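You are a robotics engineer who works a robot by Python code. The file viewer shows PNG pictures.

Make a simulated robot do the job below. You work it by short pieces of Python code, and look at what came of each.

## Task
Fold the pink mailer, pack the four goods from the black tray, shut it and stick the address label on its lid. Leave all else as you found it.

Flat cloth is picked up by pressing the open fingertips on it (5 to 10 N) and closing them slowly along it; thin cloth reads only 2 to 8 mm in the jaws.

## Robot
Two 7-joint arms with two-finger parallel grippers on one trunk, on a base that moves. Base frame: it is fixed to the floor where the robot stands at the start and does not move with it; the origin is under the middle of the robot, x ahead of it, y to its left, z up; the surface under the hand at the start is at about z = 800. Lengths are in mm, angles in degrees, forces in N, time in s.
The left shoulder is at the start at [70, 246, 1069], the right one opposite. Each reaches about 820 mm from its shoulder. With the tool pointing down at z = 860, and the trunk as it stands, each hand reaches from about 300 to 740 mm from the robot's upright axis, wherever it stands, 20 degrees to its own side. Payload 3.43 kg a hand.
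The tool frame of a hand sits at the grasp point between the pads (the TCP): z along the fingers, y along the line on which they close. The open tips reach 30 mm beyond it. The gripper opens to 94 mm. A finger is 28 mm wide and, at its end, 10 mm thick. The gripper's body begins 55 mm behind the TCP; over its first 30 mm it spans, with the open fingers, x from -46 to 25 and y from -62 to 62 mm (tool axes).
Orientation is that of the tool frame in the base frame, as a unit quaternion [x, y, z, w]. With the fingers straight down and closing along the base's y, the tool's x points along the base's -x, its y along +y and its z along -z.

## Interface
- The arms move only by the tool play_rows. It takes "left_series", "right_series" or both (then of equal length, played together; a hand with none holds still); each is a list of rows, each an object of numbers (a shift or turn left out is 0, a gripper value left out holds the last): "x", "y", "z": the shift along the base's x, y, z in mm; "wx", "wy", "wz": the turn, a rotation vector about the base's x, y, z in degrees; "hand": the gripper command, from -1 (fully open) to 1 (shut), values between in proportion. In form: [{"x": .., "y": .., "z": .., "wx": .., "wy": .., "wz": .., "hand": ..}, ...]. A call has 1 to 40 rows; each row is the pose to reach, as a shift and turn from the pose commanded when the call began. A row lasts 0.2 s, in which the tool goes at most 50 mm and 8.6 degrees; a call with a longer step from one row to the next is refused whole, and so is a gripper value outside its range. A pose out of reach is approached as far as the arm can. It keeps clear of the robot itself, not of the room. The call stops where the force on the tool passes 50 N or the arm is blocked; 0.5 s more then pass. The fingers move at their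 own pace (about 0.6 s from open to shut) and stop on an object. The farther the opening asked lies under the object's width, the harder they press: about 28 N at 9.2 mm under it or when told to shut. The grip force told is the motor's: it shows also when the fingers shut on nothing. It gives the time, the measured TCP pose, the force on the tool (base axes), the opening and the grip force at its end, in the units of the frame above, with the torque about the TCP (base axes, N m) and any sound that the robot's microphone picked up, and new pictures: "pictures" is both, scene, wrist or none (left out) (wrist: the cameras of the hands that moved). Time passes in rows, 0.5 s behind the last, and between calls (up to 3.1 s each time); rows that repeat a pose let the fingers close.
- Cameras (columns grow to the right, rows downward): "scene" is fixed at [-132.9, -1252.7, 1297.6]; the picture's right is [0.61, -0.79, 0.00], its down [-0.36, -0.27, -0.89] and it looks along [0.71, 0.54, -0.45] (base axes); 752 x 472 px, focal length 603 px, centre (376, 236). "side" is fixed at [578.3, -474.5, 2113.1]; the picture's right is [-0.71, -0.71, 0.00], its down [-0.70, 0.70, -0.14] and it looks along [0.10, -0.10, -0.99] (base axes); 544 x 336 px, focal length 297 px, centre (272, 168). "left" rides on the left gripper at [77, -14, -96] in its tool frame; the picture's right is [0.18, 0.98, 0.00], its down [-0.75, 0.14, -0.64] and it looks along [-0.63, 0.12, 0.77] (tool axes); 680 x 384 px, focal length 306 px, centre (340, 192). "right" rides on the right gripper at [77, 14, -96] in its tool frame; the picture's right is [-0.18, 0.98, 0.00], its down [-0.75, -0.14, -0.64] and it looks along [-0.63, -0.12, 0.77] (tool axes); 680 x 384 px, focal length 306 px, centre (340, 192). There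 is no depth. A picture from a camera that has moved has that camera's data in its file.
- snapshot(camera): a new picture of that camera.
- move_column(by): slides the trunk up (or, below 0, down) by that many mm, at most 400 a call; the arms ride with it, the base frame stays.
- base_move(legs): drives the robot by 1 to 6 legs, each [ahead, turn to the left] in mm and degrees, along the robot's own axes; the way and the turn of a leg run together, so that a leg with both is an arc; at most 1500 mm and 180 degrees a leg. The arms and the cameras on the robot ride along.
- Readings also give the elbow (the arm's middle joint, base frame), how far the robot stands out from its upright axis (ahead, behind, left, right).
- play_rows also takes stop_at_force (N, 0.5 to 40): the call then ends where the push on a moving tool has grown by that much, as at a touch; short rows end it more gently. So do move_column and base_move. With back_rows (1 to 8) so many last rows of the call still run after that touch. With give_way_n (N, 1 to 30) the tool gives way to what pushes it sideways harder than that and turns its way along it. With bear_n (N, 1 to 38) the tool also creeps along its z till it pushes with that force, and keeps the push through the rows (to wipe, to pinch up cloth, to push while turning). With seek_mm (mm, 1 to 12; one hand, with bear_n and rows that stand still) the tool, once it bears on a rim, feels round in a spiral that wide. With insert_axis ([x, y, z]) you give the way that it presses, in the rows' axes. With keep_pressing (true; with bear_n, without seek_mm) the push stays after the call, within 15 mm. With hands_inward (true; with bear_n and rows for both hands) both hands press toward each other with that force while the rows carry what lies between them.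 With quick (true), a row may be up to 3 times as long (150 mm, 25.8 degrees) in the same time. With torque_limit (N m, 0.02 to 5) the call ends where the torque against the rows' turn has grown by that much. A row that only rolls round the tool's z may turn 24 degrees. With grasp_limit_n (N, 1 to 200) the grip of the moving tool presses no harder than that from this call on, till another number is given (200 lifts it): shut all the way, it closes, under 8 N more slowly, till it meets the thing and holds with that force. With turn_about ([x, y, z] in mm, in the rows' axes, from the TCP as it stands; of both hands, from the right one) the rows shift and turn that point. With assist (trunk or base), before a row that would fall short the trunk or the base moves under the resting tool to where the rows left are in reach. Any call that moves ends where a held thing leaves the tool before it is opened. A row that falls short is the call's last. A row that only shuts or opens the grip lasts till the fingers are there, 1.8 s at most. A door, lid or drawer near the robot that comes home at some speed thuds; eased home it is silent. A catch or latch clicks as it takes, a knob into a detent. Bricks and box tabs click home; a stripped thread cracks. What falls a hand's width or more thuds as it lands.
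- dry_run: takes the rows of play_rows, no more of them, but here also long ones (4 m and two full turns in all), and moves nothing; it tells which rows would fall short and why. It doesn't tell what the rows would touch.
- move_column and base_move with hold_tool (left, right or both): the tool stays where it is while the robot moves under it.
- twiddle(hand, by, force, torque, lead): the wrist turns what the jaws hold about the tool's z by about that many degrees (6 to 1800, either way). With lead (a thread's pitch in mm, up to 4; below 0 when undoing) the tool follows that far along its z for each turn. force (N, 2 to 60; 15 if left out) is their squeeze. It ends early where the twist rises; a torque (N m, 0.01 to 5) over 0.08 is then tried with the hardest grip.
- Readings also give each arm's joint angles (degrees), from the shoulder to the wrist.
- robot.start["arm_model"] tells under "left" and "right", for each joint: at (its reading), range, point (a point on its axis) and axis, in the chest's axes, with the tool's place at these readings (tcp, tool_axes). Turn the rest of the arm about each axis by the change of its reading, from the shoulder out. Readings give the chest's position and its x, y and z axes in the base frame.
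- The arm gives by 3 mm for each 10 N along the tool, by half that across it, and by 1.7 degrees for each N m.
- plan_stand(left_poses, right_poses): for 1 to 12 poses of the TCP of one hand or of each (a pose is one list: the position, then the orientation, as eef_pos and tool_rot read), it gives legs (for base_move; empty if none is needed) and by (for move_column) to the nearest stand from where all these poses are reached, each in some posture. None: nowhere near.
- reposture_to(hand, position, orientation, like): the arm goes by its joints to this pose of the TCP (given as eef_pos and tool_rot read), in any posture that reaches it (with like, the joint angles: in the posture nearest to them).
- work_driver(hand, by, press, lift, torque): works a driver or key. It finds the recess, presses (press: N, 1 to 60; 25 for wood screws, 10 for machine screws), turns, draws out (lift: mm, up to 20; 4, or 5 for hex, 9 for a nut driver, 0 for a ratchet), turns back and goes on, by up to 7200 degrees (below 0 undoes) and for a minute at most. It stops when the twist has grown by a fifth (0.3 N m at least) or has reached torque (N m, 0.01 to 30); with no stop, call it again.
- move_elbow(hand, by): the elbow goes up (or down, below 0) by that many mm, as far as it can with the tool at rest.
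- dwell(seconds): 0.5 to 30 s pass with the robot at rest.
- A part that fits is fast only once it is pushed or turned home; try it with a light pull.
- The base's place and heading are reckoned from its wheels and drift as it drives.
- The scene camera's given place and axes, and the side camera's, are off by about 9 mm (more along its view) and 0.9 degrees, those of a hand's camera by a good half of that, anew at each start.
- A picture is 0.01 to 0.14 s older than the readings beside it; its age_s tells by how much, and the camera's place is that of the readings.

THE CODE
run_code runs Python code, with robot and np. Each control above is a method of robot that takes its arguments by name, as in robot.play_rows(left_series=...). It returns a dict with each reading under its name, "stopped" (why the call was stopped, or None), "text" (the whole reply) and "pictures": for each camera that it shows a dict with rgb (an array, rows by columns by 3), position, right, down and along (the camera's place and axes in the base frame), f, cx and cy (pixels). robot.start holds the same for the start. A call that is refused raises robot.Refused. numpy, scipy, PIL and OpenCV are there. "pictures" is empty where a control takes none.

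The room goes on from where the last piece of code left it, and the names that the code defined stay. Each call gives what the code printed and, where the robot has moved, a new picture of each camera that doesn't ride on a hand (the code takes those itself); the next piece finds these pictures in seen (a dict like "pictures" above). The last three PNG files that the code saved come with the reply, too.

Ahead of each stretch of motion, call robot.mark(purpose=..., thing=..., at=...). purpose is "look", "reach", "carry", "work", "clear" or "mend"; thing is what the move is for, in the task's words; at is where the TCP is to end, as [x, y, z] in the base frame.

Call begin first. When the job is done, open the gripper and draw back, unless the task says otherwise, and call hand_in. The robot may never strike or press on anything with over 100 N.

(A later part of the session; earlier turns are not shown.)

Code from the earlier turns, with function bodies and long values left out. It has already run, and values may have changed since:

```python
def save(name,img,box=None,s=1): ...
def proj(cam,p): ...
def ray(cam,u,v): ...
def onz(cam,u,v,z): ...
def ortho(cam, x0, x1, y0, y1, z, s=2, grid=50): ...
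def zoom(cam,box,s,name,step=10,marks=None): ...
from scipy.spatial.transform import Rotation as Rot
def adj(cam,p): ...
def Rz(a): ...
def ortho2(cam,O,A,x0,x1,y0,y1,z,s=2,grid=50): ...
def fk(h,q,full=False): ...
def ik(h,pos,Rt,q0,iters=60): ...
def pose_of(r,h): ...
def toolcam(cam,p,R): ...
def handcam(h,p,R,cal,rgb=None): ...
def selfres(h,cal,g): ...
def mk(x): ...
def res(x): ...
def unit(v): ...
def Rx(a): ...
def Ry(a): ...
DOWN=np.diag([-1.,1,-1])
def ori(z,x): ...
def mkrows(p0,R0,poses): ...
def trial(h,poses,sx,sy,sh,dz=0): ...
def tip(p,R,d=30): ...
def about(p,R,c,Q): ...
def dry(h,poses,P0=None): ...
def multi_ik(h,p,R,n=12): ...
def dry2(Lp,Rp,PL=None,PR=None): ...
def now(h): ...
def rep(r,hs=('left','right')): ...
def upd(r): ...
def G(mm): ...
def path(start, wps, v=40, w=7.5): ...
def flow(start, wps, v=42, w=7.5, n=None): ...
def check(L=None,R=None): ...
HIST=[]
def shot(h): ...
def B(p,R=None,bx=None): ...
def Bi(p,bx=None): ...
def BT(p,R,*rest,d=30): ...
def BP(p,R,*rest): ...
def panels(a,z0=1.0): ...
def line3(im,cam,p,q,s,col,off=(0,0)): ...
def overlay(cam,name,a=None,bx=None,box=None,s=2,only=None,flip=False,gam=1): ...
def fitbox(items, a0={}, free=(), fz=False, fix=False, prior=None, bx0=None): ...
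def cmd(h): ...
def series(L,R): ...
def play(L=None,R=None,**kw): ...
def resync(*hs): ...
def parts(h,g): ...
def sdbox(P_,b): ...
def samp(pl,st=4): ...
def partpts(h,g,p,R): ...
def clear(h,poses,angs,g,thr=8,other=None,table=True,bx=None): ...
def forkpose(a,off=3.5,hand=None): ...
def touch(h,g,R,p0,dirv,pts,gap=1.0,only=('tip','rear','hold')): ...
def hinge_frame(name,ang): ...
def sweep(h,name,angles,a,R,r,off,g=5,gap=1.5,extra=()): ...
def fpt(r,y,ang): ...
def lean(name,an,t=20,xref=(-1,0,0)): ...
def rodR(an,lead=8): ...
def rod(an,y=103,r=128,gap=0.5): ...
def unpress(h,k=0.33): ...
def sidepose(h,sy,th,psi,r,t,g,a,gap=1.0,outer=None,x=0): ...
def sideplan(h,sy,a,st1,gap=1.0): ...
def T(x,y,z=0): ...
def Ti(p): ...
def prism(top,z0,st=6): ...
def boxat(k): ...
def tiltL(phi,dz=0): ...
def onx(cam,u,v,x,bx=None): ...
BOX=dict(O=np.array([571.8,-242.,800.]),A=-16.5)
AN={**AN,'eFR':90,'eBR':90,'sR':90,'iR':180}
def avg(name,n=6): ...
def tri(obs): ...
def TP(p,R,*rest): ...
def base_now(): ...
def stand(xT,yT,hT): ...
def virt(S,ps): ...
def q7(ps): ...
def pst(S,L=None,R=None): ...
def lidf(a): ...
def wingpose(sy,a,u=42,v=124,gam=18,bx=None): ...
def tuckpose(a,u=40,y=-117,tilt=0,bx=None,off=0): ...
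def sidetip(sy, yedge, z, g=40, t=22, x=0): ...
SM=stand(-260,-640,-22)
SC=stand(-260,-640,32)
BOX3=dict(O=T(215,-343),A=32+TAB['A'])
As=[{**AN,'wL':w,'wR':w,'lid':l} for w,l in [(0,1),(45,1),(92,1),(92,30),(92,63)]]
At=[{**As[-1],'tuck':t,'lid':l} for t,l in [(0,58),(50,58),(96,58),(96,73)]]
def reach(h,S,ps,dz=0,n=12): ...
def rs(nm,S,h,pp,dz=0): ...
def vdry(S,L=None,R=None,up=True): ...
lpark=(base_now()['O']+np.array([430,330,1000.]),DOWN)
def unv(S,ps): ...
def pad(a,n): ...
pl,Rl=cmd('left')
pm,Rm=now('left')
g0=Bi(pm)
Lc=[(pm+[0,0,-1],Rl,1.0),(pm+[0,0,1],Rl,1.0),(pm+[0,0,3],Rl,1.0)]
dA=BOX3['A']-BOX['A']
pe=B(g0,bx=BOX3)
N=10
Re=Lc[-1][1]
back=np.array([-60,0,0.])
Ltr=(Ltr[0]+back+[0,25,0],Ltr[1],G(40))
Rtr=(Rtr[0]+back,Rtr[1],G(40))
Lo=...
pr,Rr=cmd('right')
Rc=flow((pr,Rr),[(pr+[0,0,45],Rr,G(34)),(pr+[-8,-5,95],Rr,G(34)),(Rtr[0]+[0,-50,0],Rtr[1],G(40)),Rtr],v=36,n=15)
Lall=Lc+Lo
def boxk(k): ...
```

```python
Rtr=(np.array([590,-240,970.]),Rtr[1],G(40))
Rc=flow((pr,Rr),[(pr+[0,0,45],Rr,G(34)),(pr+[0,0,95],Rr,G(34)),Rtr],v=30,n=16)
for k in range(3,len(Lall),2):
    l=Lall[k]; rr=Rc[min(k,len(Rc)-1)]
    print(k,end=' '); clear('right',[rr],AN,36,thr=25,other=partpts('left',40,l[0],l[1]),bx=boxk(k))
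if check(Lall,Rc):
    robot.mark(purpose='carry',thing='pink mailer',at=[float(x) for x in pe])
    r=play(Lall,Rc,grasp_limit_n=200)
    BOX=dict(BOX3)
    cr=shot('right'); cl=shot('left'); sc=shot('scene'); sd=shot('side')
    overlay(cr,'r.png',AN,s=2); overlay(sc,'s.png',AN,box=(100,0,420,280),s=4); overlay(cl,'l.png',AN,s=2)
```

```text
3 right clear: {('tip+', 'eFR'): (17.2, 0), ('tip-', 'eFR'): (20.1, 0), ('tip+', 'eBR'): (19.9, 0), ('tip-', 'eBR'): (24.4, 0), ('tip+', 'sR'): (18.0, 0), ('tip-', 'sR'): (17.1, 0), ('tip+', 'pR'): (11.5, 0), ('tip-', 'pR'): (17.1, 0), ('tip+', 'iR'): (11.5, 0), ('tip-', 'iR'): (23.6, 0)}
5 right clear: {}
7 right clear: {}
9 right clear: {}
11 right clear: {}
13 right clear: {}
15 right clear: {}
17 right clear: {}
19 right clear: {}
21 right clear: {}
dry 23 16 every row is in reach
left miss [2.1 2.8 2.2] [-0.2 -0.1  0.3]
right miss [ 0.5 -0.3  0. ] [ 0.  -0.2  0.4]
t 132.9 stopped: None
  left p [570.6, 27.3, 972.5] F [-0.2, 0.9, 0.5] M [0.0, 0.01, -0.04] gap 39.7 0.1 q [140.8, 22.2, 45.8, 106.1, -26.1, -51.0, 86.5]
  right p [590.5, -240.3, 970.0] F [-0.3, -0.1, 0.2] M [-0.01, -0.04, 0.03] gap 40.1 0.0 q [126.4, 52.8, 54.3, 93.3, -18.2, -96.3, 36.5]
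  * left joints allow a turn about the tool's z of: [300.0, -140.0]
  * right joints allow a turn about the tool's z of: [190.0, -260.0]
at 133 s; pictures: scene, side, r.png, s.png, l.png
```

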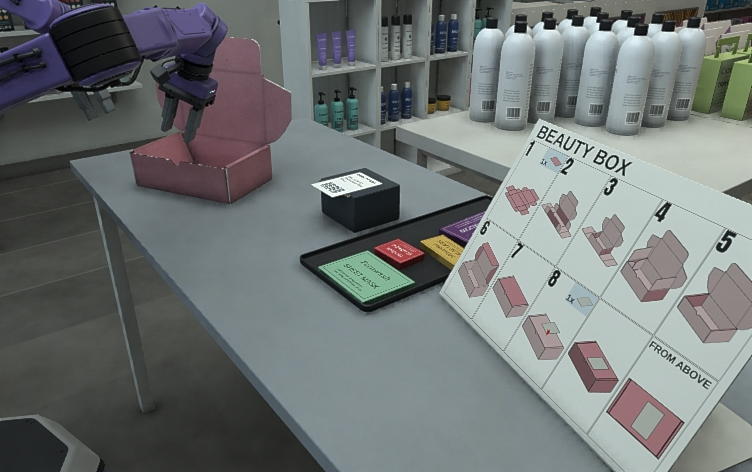

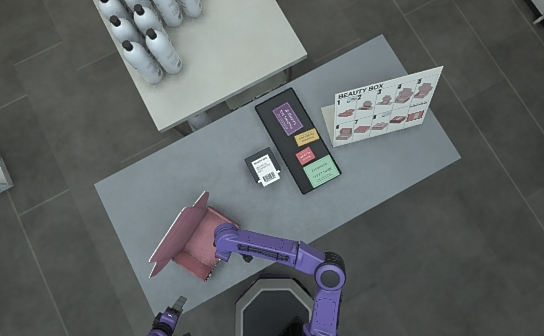

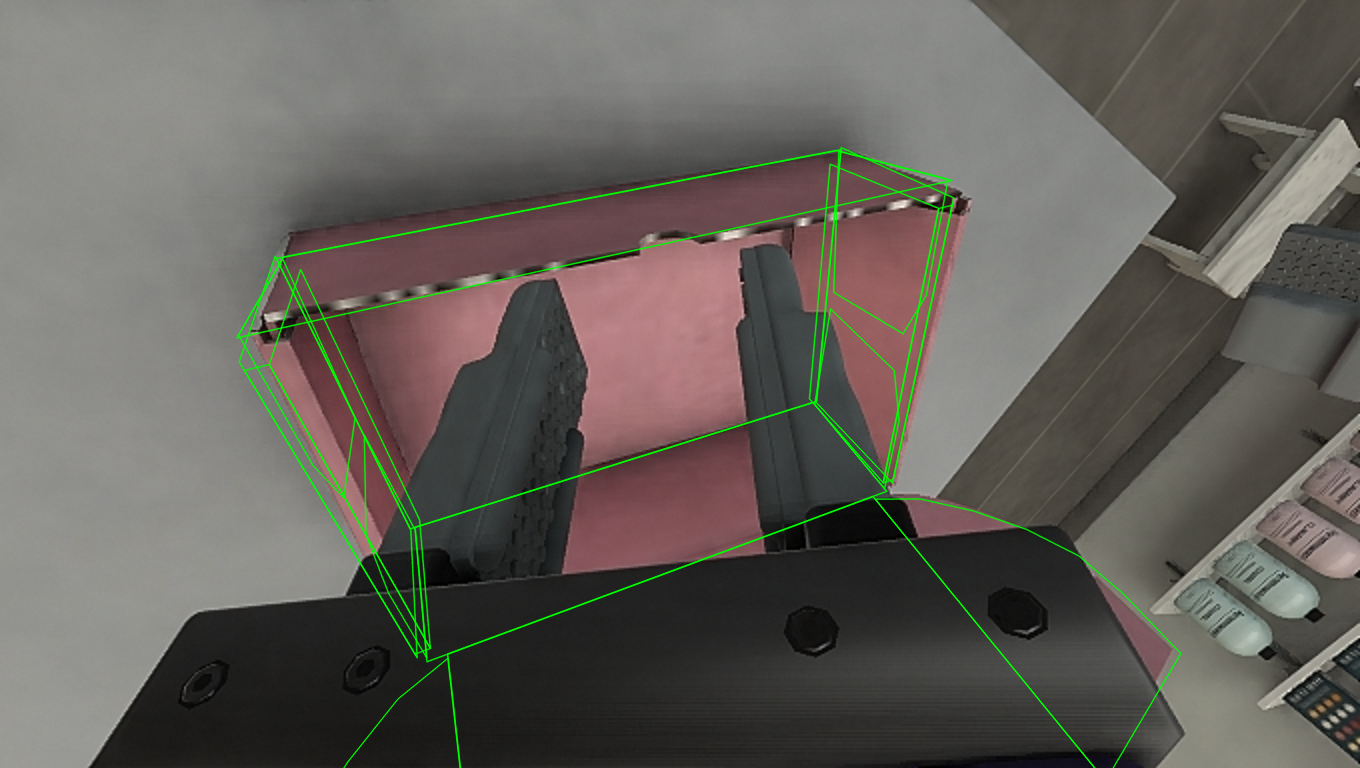

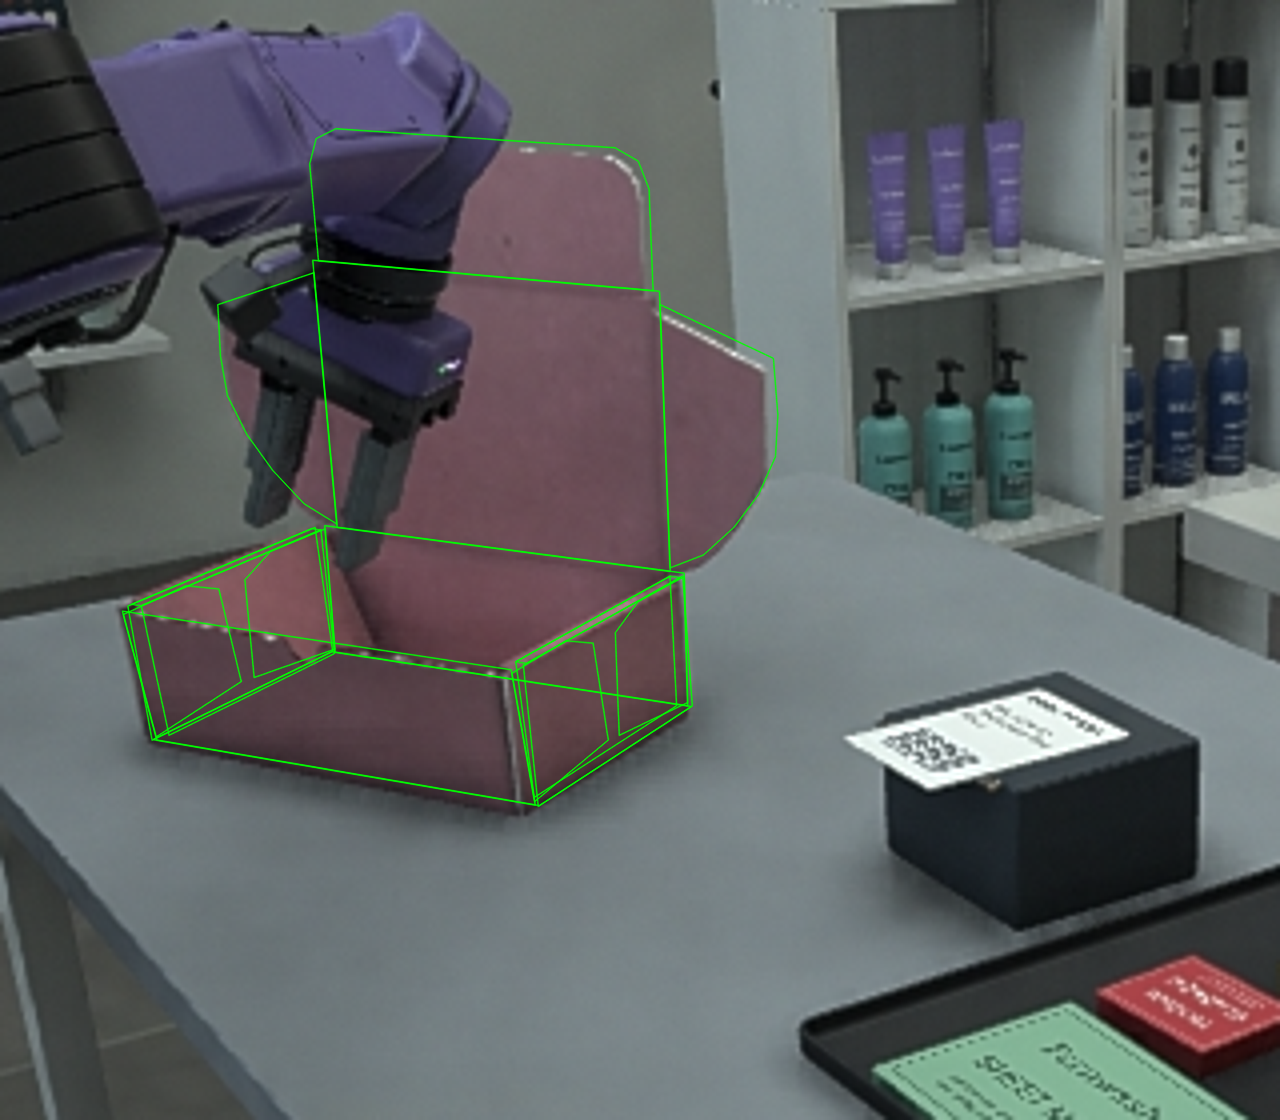

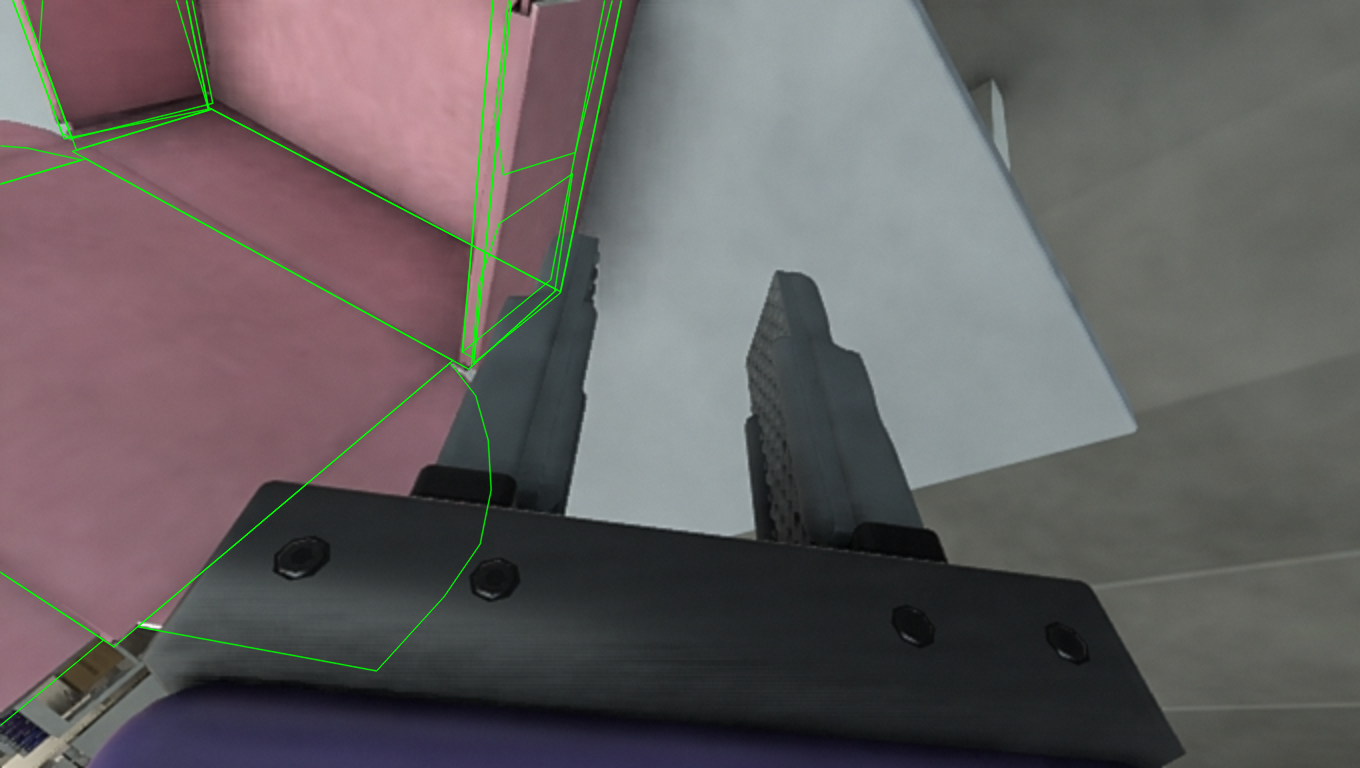

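```python
sc=avg('scene')
sc2=dict(sc); sc2['rgb']=(255*(sc['rgb']/255.)**0.7).astype(np.uint8)
zoom(sc2,(120,120,290,215),7,'z1.png')
zoom(cr,(110,60,500,290),3,'z2.png')
zoom(cl,(0,0,340,200),4,'z3.png')
```

```text
at 133 s; pictures: z1.png, z2.png, z3.png
```

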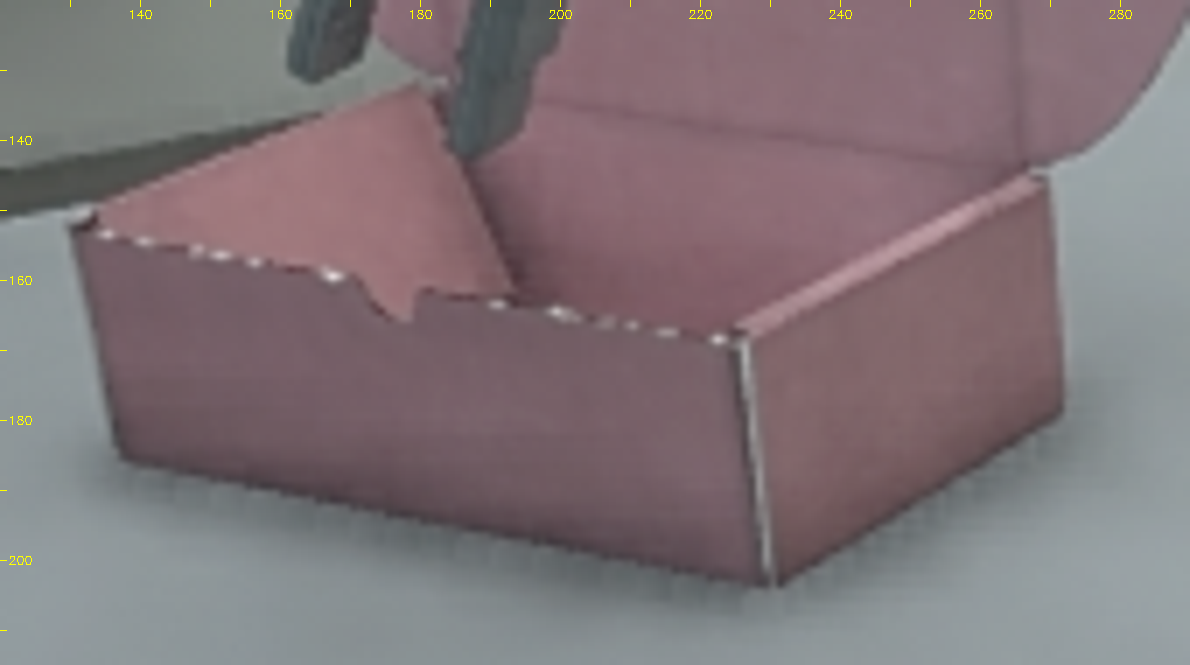

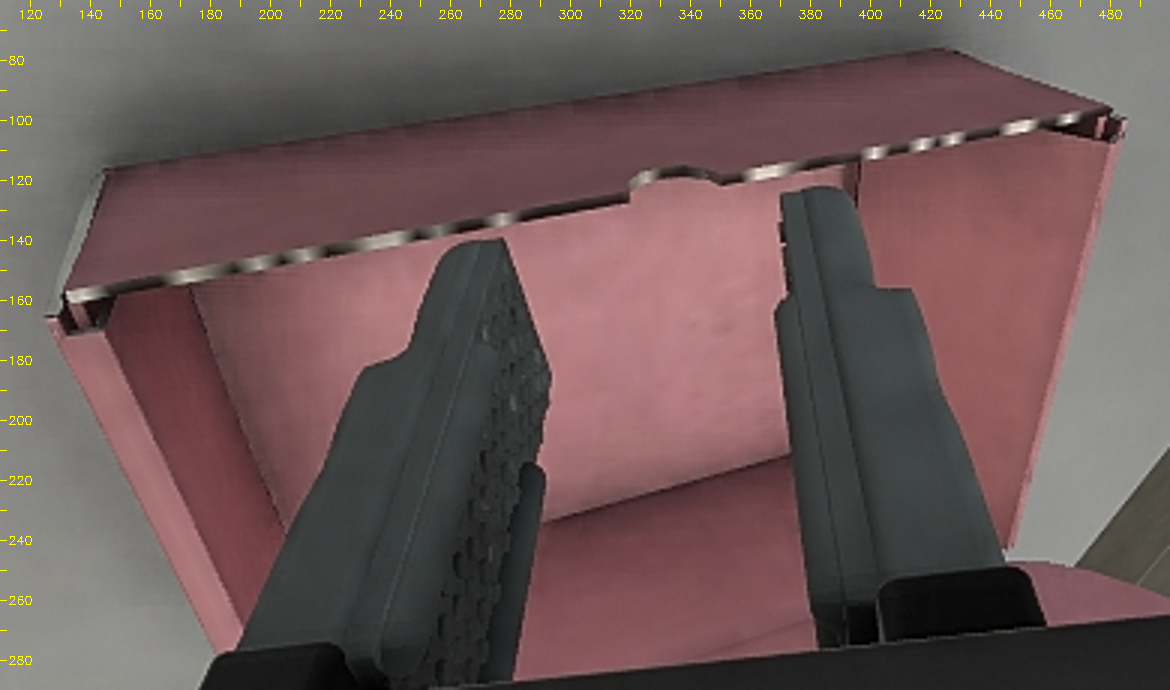

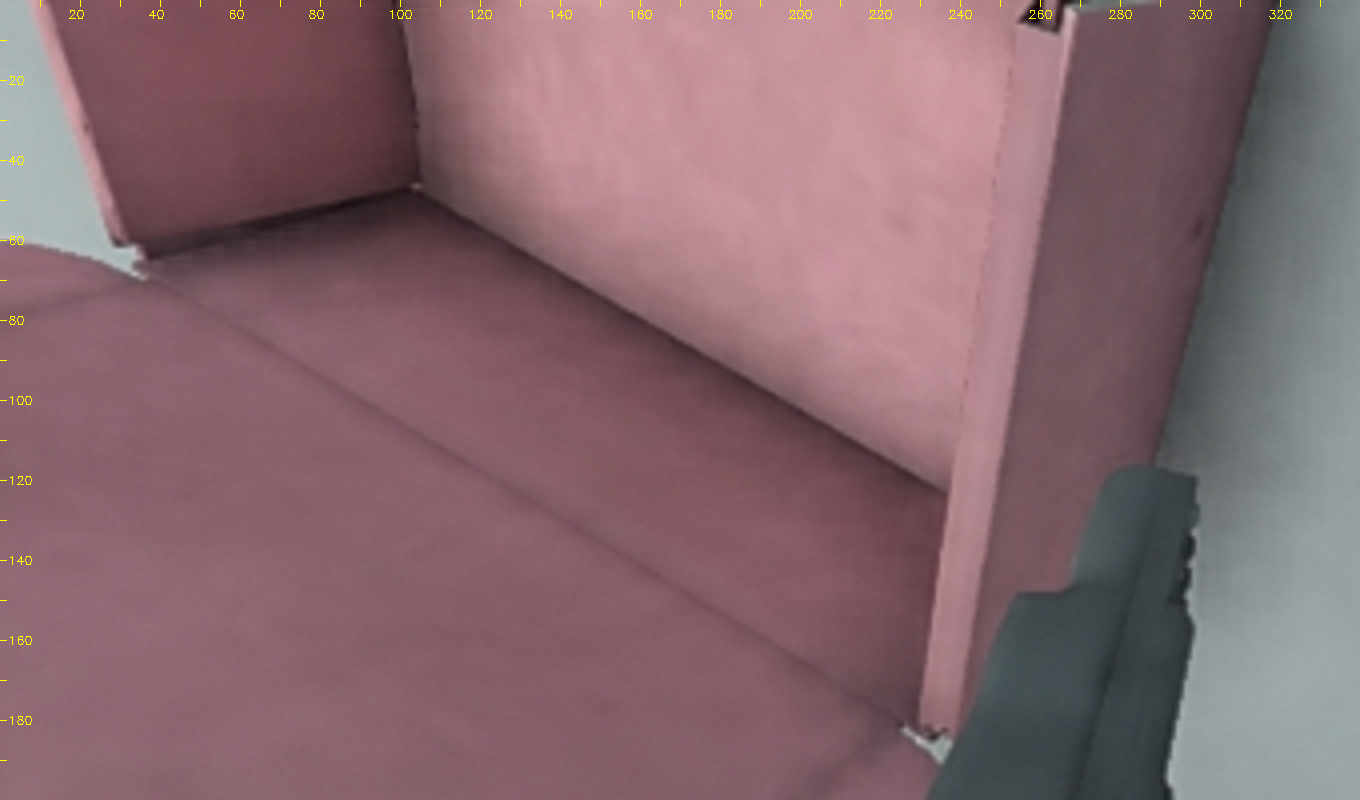

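```python
pn=panels(AN); print(np.round(pn['front'],1),np.round(pn['lid'],1))
items=[(sc,(-80.3,125,0),(137,186)),(sc,(-80.3,-125,0),(230,204)),(sc,(80,-126.8,0),(272,179)),(cr,(-80.3,-125,0),(145,116)),(cr,(-80.3,125,0),(427,76)),(cl,(77.7,-116.5,2.6),(104,46)),
 (cr,('front',2),(131,158)),(cr,('front',1),(480,97)),(cl,('lid',0),(37,69)),(cl,('lid',3),(226,181)),(sc,('lid',0),(266.3,144))]
bx,a=fitbox(items,AN,['front','back'],fz=True)
BOX=dict(O=np.array([bx['O'][0],bx['O'][1],800.]),A=bx['A']); AN={**a}
print(Bi(onz(cr,396,120,bx['O'][2]+2.6)),Bi(onz(cr,180,170,bx['O'][2]+2.6)),onx(sc,193.5,162,75,bx))
a5={**AN,'iL':160}
overlay(cr,'r.png',a5,bx=bx,s=2); overlay(sc,'s.png',a5,bx=bx,box=(100,0,420,280),s=4); overlay(cl,'l.png',a5,bx=bx,s=2)
```

```text
[[ -79.   123.     1. ]
 [ -87.2  123.    78.6]
 [ -87.2 -123.    78.6]
 [ -79.  -123.     1. ]] [[  85.8 -114.    78.7]
 [  96.6 -114.   233.3]
 [  96.6  114.   233.3]
 [  85.8  114.    78.7]]
box {'O': array([ 675.2, -182.4,  800. ]), 'A': np.float64(12.37223371836248)} {'front': 86.5, 'back': 86.9}
[[-0.2, -1.5], [-1.2, -1.0], [-0.2, -0.7], [-0.5, -1.6], [-1.4, 0.4], [3.1, 3.0], [-1.1, -0.1], [2.0, 1.0], [1.7, 0.2], [-0.5, -0.5], [-1.0, 0.1]]
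[-40.7  94.3   2.6] [ -30.1 -114.9    2.6] [75.  92.6  8.4]
at 133 s; pictures: r.png, s.png, l.png
```

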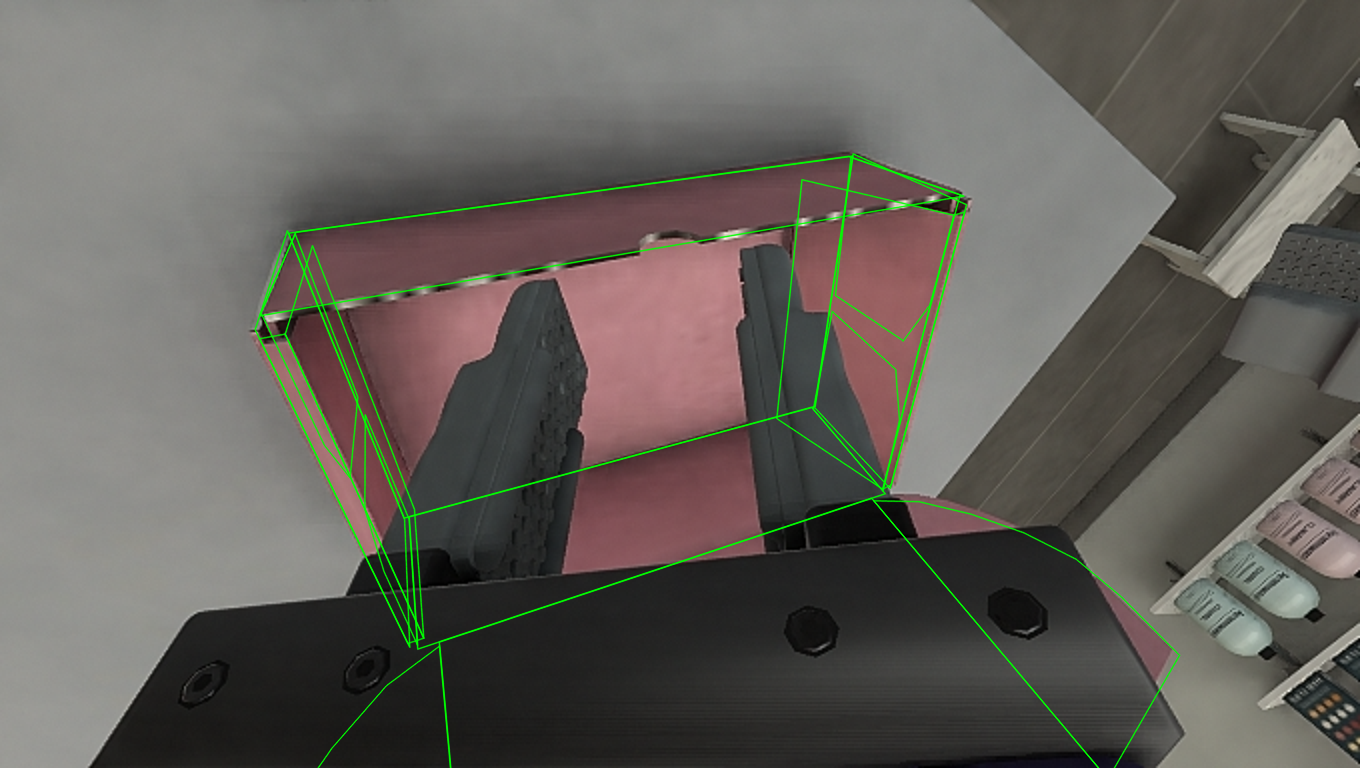

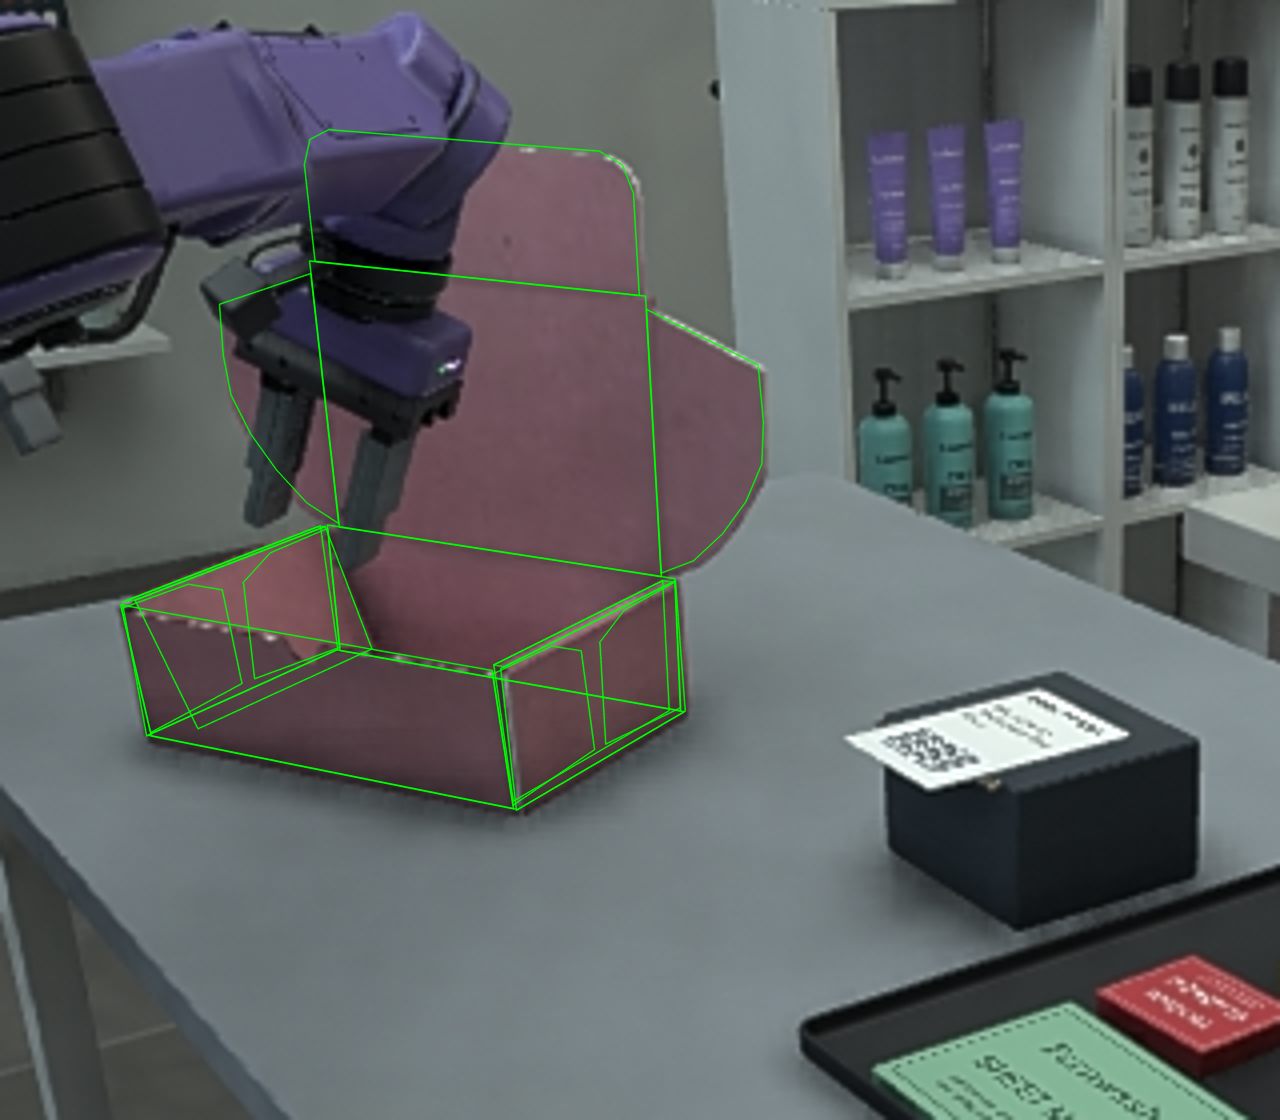

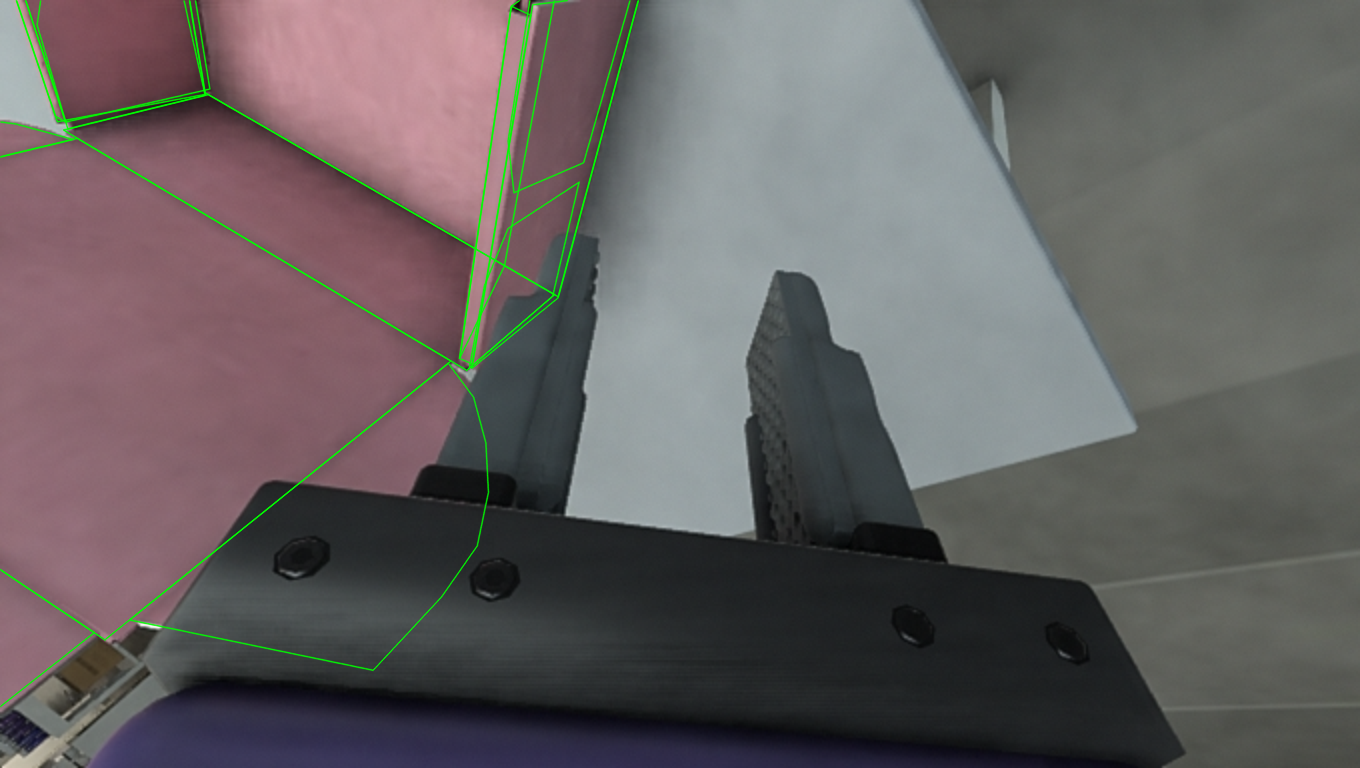

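```python
L1=flow(cmd('left'),[BP((-3,113,122),Rx(-3)@DOWN,G(56)),BP((0,110,85),DOWN,G(56)),BP((0,109,44),DOWN,G(56))],v=36)
L1+=[BP((0,112,43.5),Rx(1)@DOWN,G(46)),BP((0,116.5,43.5),Rx(1.5)@DOWN,G(36)),BP((0,120.5,43.5),Rx(2)@DOWN,G(26)),BP((0,123,43.5),Rx(2.5)@DOWN,G(18)),BP((0,124,43.5),Rx(3)@DOWN,1.0),BP((0,124,43.5),Rx(3)@DOWN,1.0),BP((0,124,43.5),Rx(3)@DOWN,1.0)]
clear('left',L1[:-7],a5,56,thr=10,other=partpts('right',40,*now('right')))
if check(L1,None):
    robot.mark(purpose='mend',thing='pink mailer: left tabs into slots',at=[float(x) for x in L1[-1][0]])
    r=play(L1,None)
    cl=shot('left'); cr=shot('right'); save('l0.png',(255*(cl['rgb']/255.)**0.7),box=(260,0,460,290),s=4); overlay(cr,'r.png',None,s=2)
    print(Bi(now('left')[0]))
```

```text
left clear: {('rear+', 'sL'): (9.2, 7), ('rear+', 'pL'): (9.2, 7)}
dry 15 0 every row is in reach
left miss [ 1.5 -0.6  1.8] [-1.4 -0.5  0.3]
t 136.2 stopped: None
  left p [650.2, -61.9, 845.3] F [-0.2, 0.6, 1.7] M [-0.81, -0.29, -0.03] gap 13.1 28.2 q [109.6, -14.4, 43.4, 52.1, -17.3, -81.1, 83.5]
  * left joints allow a turn about the tool's z of: [280.0, -70.0]
[  1.4 123.1  45.3]
at 136 s; pictures: scene, side, l0.png, r.png
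```

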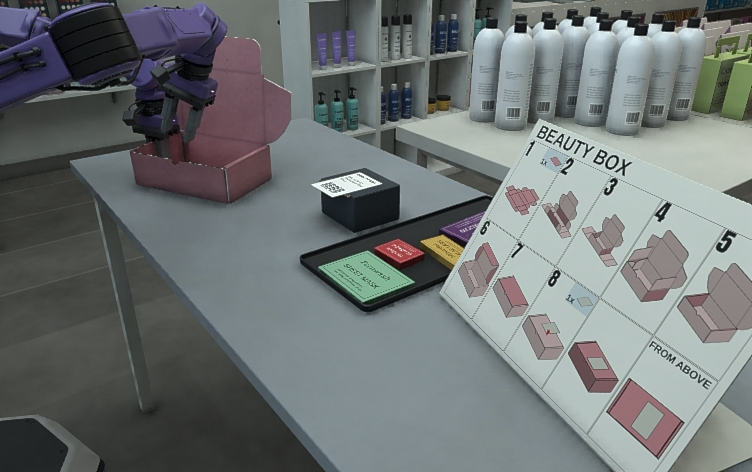

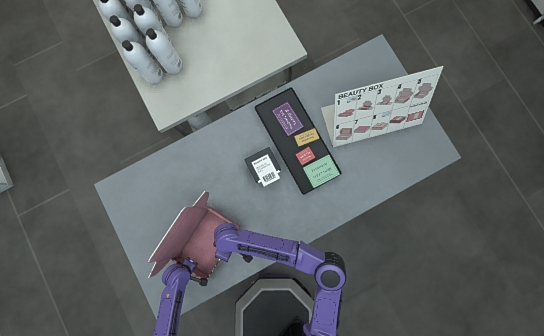

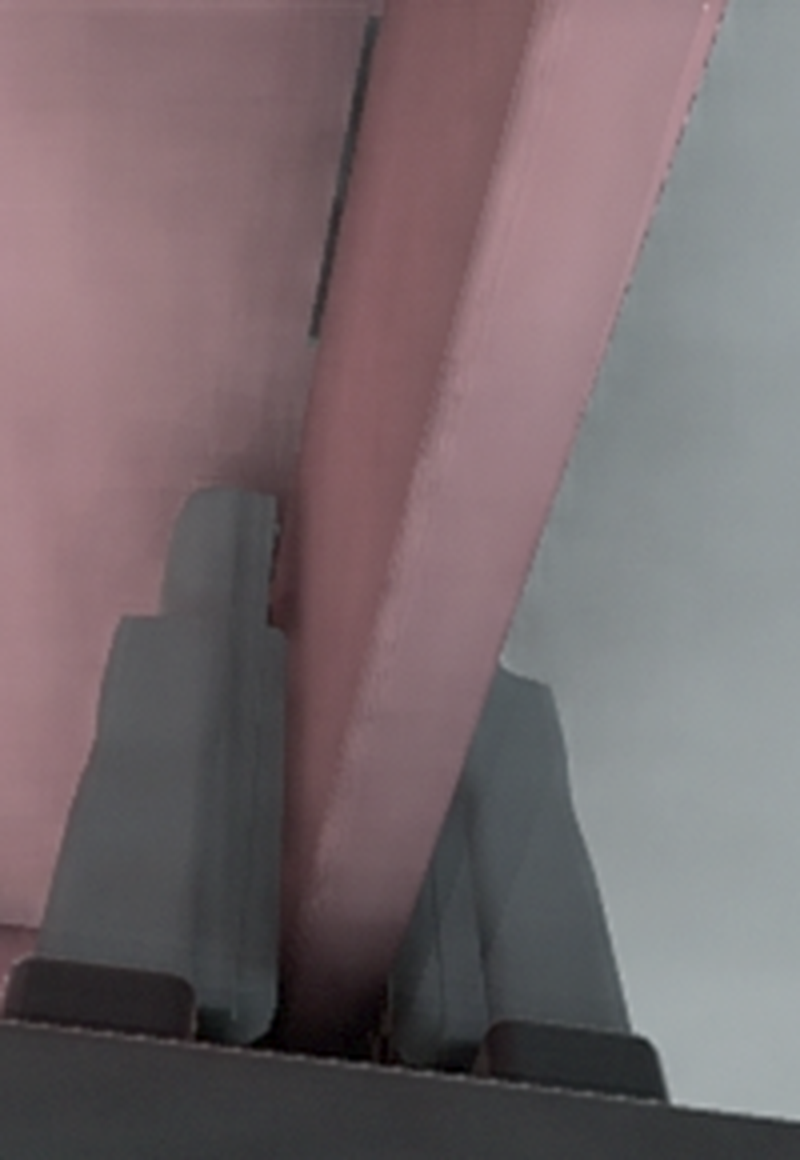

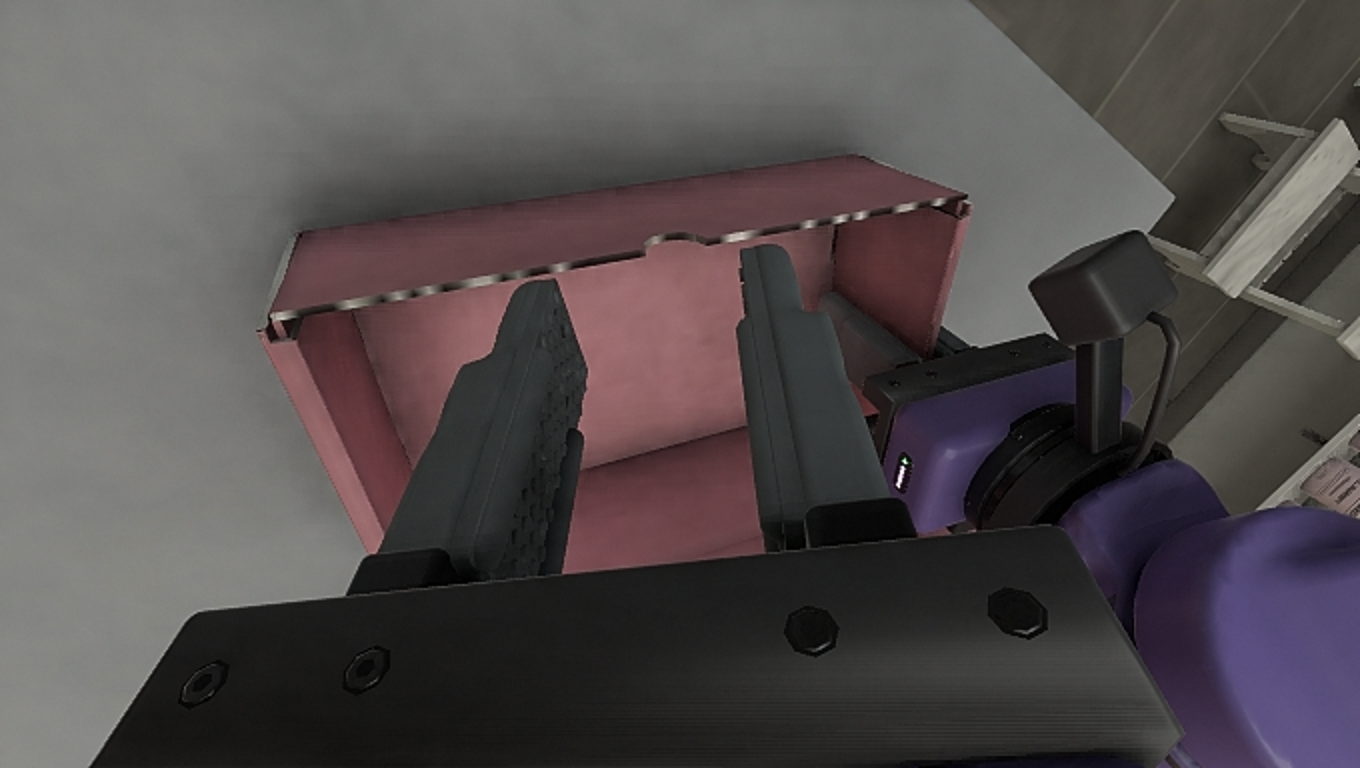

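```python
L1=[BP((0,123.6,z),Rx(2.5)@DOWN,1.0) for z in (42,39,36,33.5,32)]
r=play(L1,None,grasp_limit_n=14)
cl=shot('left'); cr=shot('right'); save('l0.png',(255*(cl['rgb']/255.)**0.7),box=(260,0,460,290),s=4); save('r0.png',(255*(cr['rgb']/255.)**0.7),box=(380,70,500,200),s=8)
print(Bi(now('left')[0]))
```

```text
left miss [1.  0.5 8.1] [-1.1 -0.5  0.4]
t 137.9 stopped: None
  left p [649.8, -61.2, 840.1] F [-2.5, 2.0, 17.0] M [-0.6, -0.21, -0.03] gap 13.9 13.7 q [108.8, -14.6, 42.9, 51.5, -17.5, -80.5, 83.0]
  * left joints allow a turn about the tool's z of: [280.0, -80.0]
[  1.1 123.9  40.1]
at 138 s; pictures: scene, side, l0.png, r0.png
```

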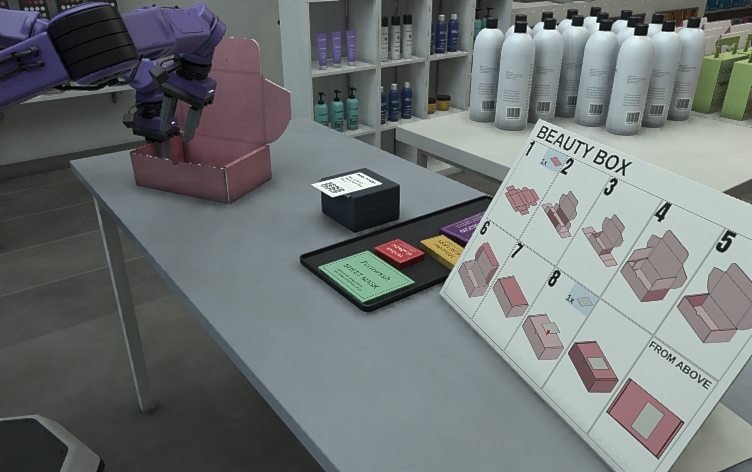

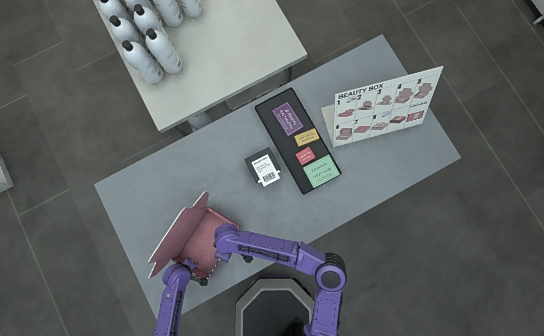

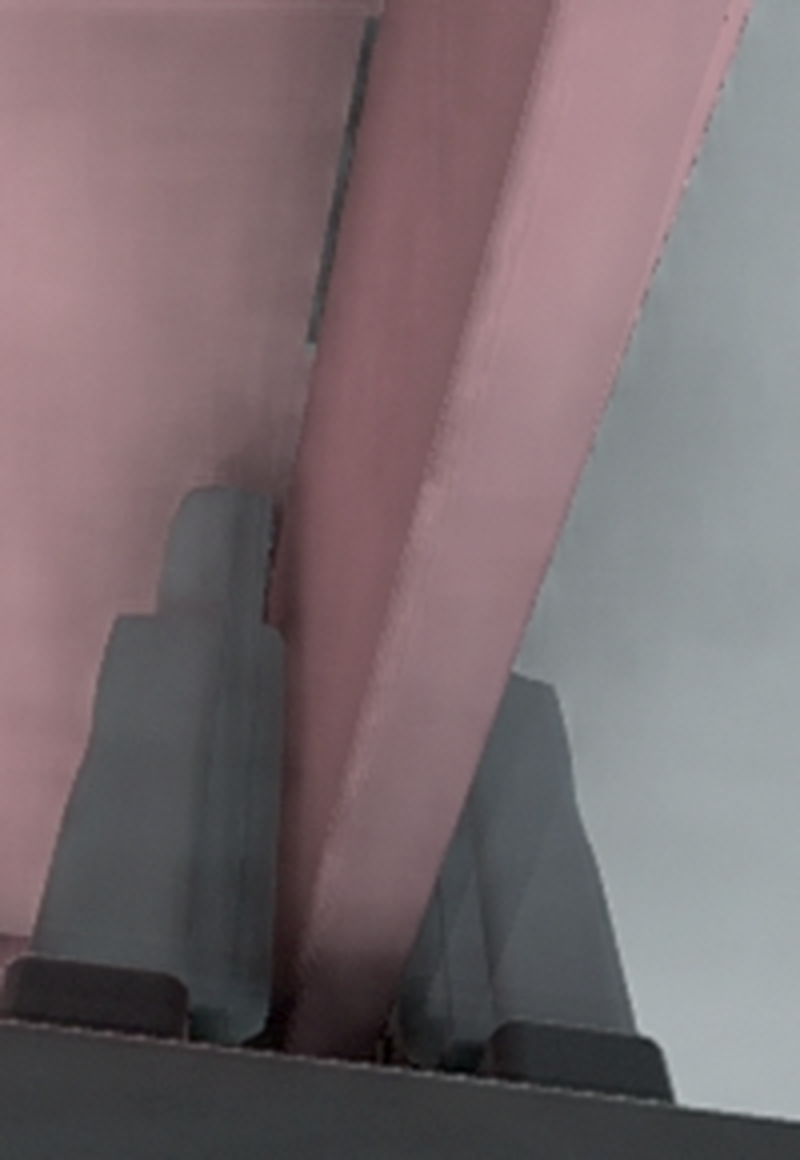

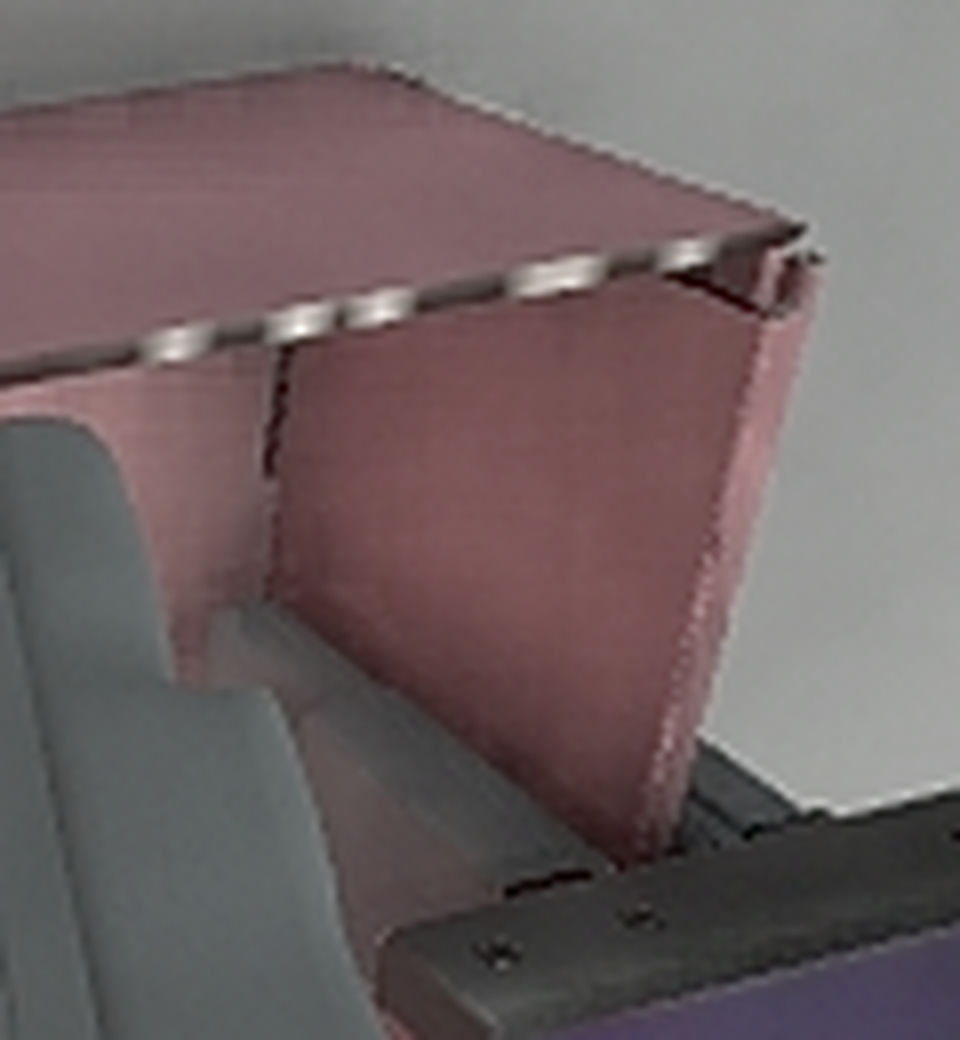

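```python
L1=[BP((0,123.6,35),Rx(1.5)@DOWN,G(12)),BP((0,123.3,38),Rx(0.5)@DOWN,G(17)),BP((0,122.5,39),DOWN,G(22)),BP((0,121,40),DOWN,G(28)),BP((0,120,41),DOWN,G(32))]
r=play(L1,None)
cl=shot('left'); cr=shot('right'); save('l0.png',(255*(cl['rgb']/255.)**0.7),box=(260,0,460,290),s=4); save('r0.png',(255*(cr['rgb']/255.)**0.7),box=(380,70,500,200),s=8)
print(Bi(now('left')[0]))
ims=[]
for c in [c for c in HIST if c['name']=='left'][-2:]:
    im=ortho2(c,BOX['O'],BOX['A'],-62,0,95,130,2.6,s=12,grid=5); ims.append((255*(im/255.)**0.7).astype(np.uint8))
save('o.png',np.concatenate(ims,1))
```

```text
left miss [ 1.8  0.8 -1.1] [ 0.  -0.1  0.1]
t 139.5 stopped: None
  left p [651.3, -64.4, 839.9] F [0.1, -0.3, 0.5] M [-0.03, 0.02, 0.0] gap 31.9 0.0 q [109.3, -14.2, 43.3, 52.7, -17.7, -78.6, 82.4]
  * left joints allow a turn about the tool's z of: [270.0, -80.0]
[  1.9 120.4  39.9]
at 140 s; pictures: scene, side, l0.png, r0.png, o.png
```

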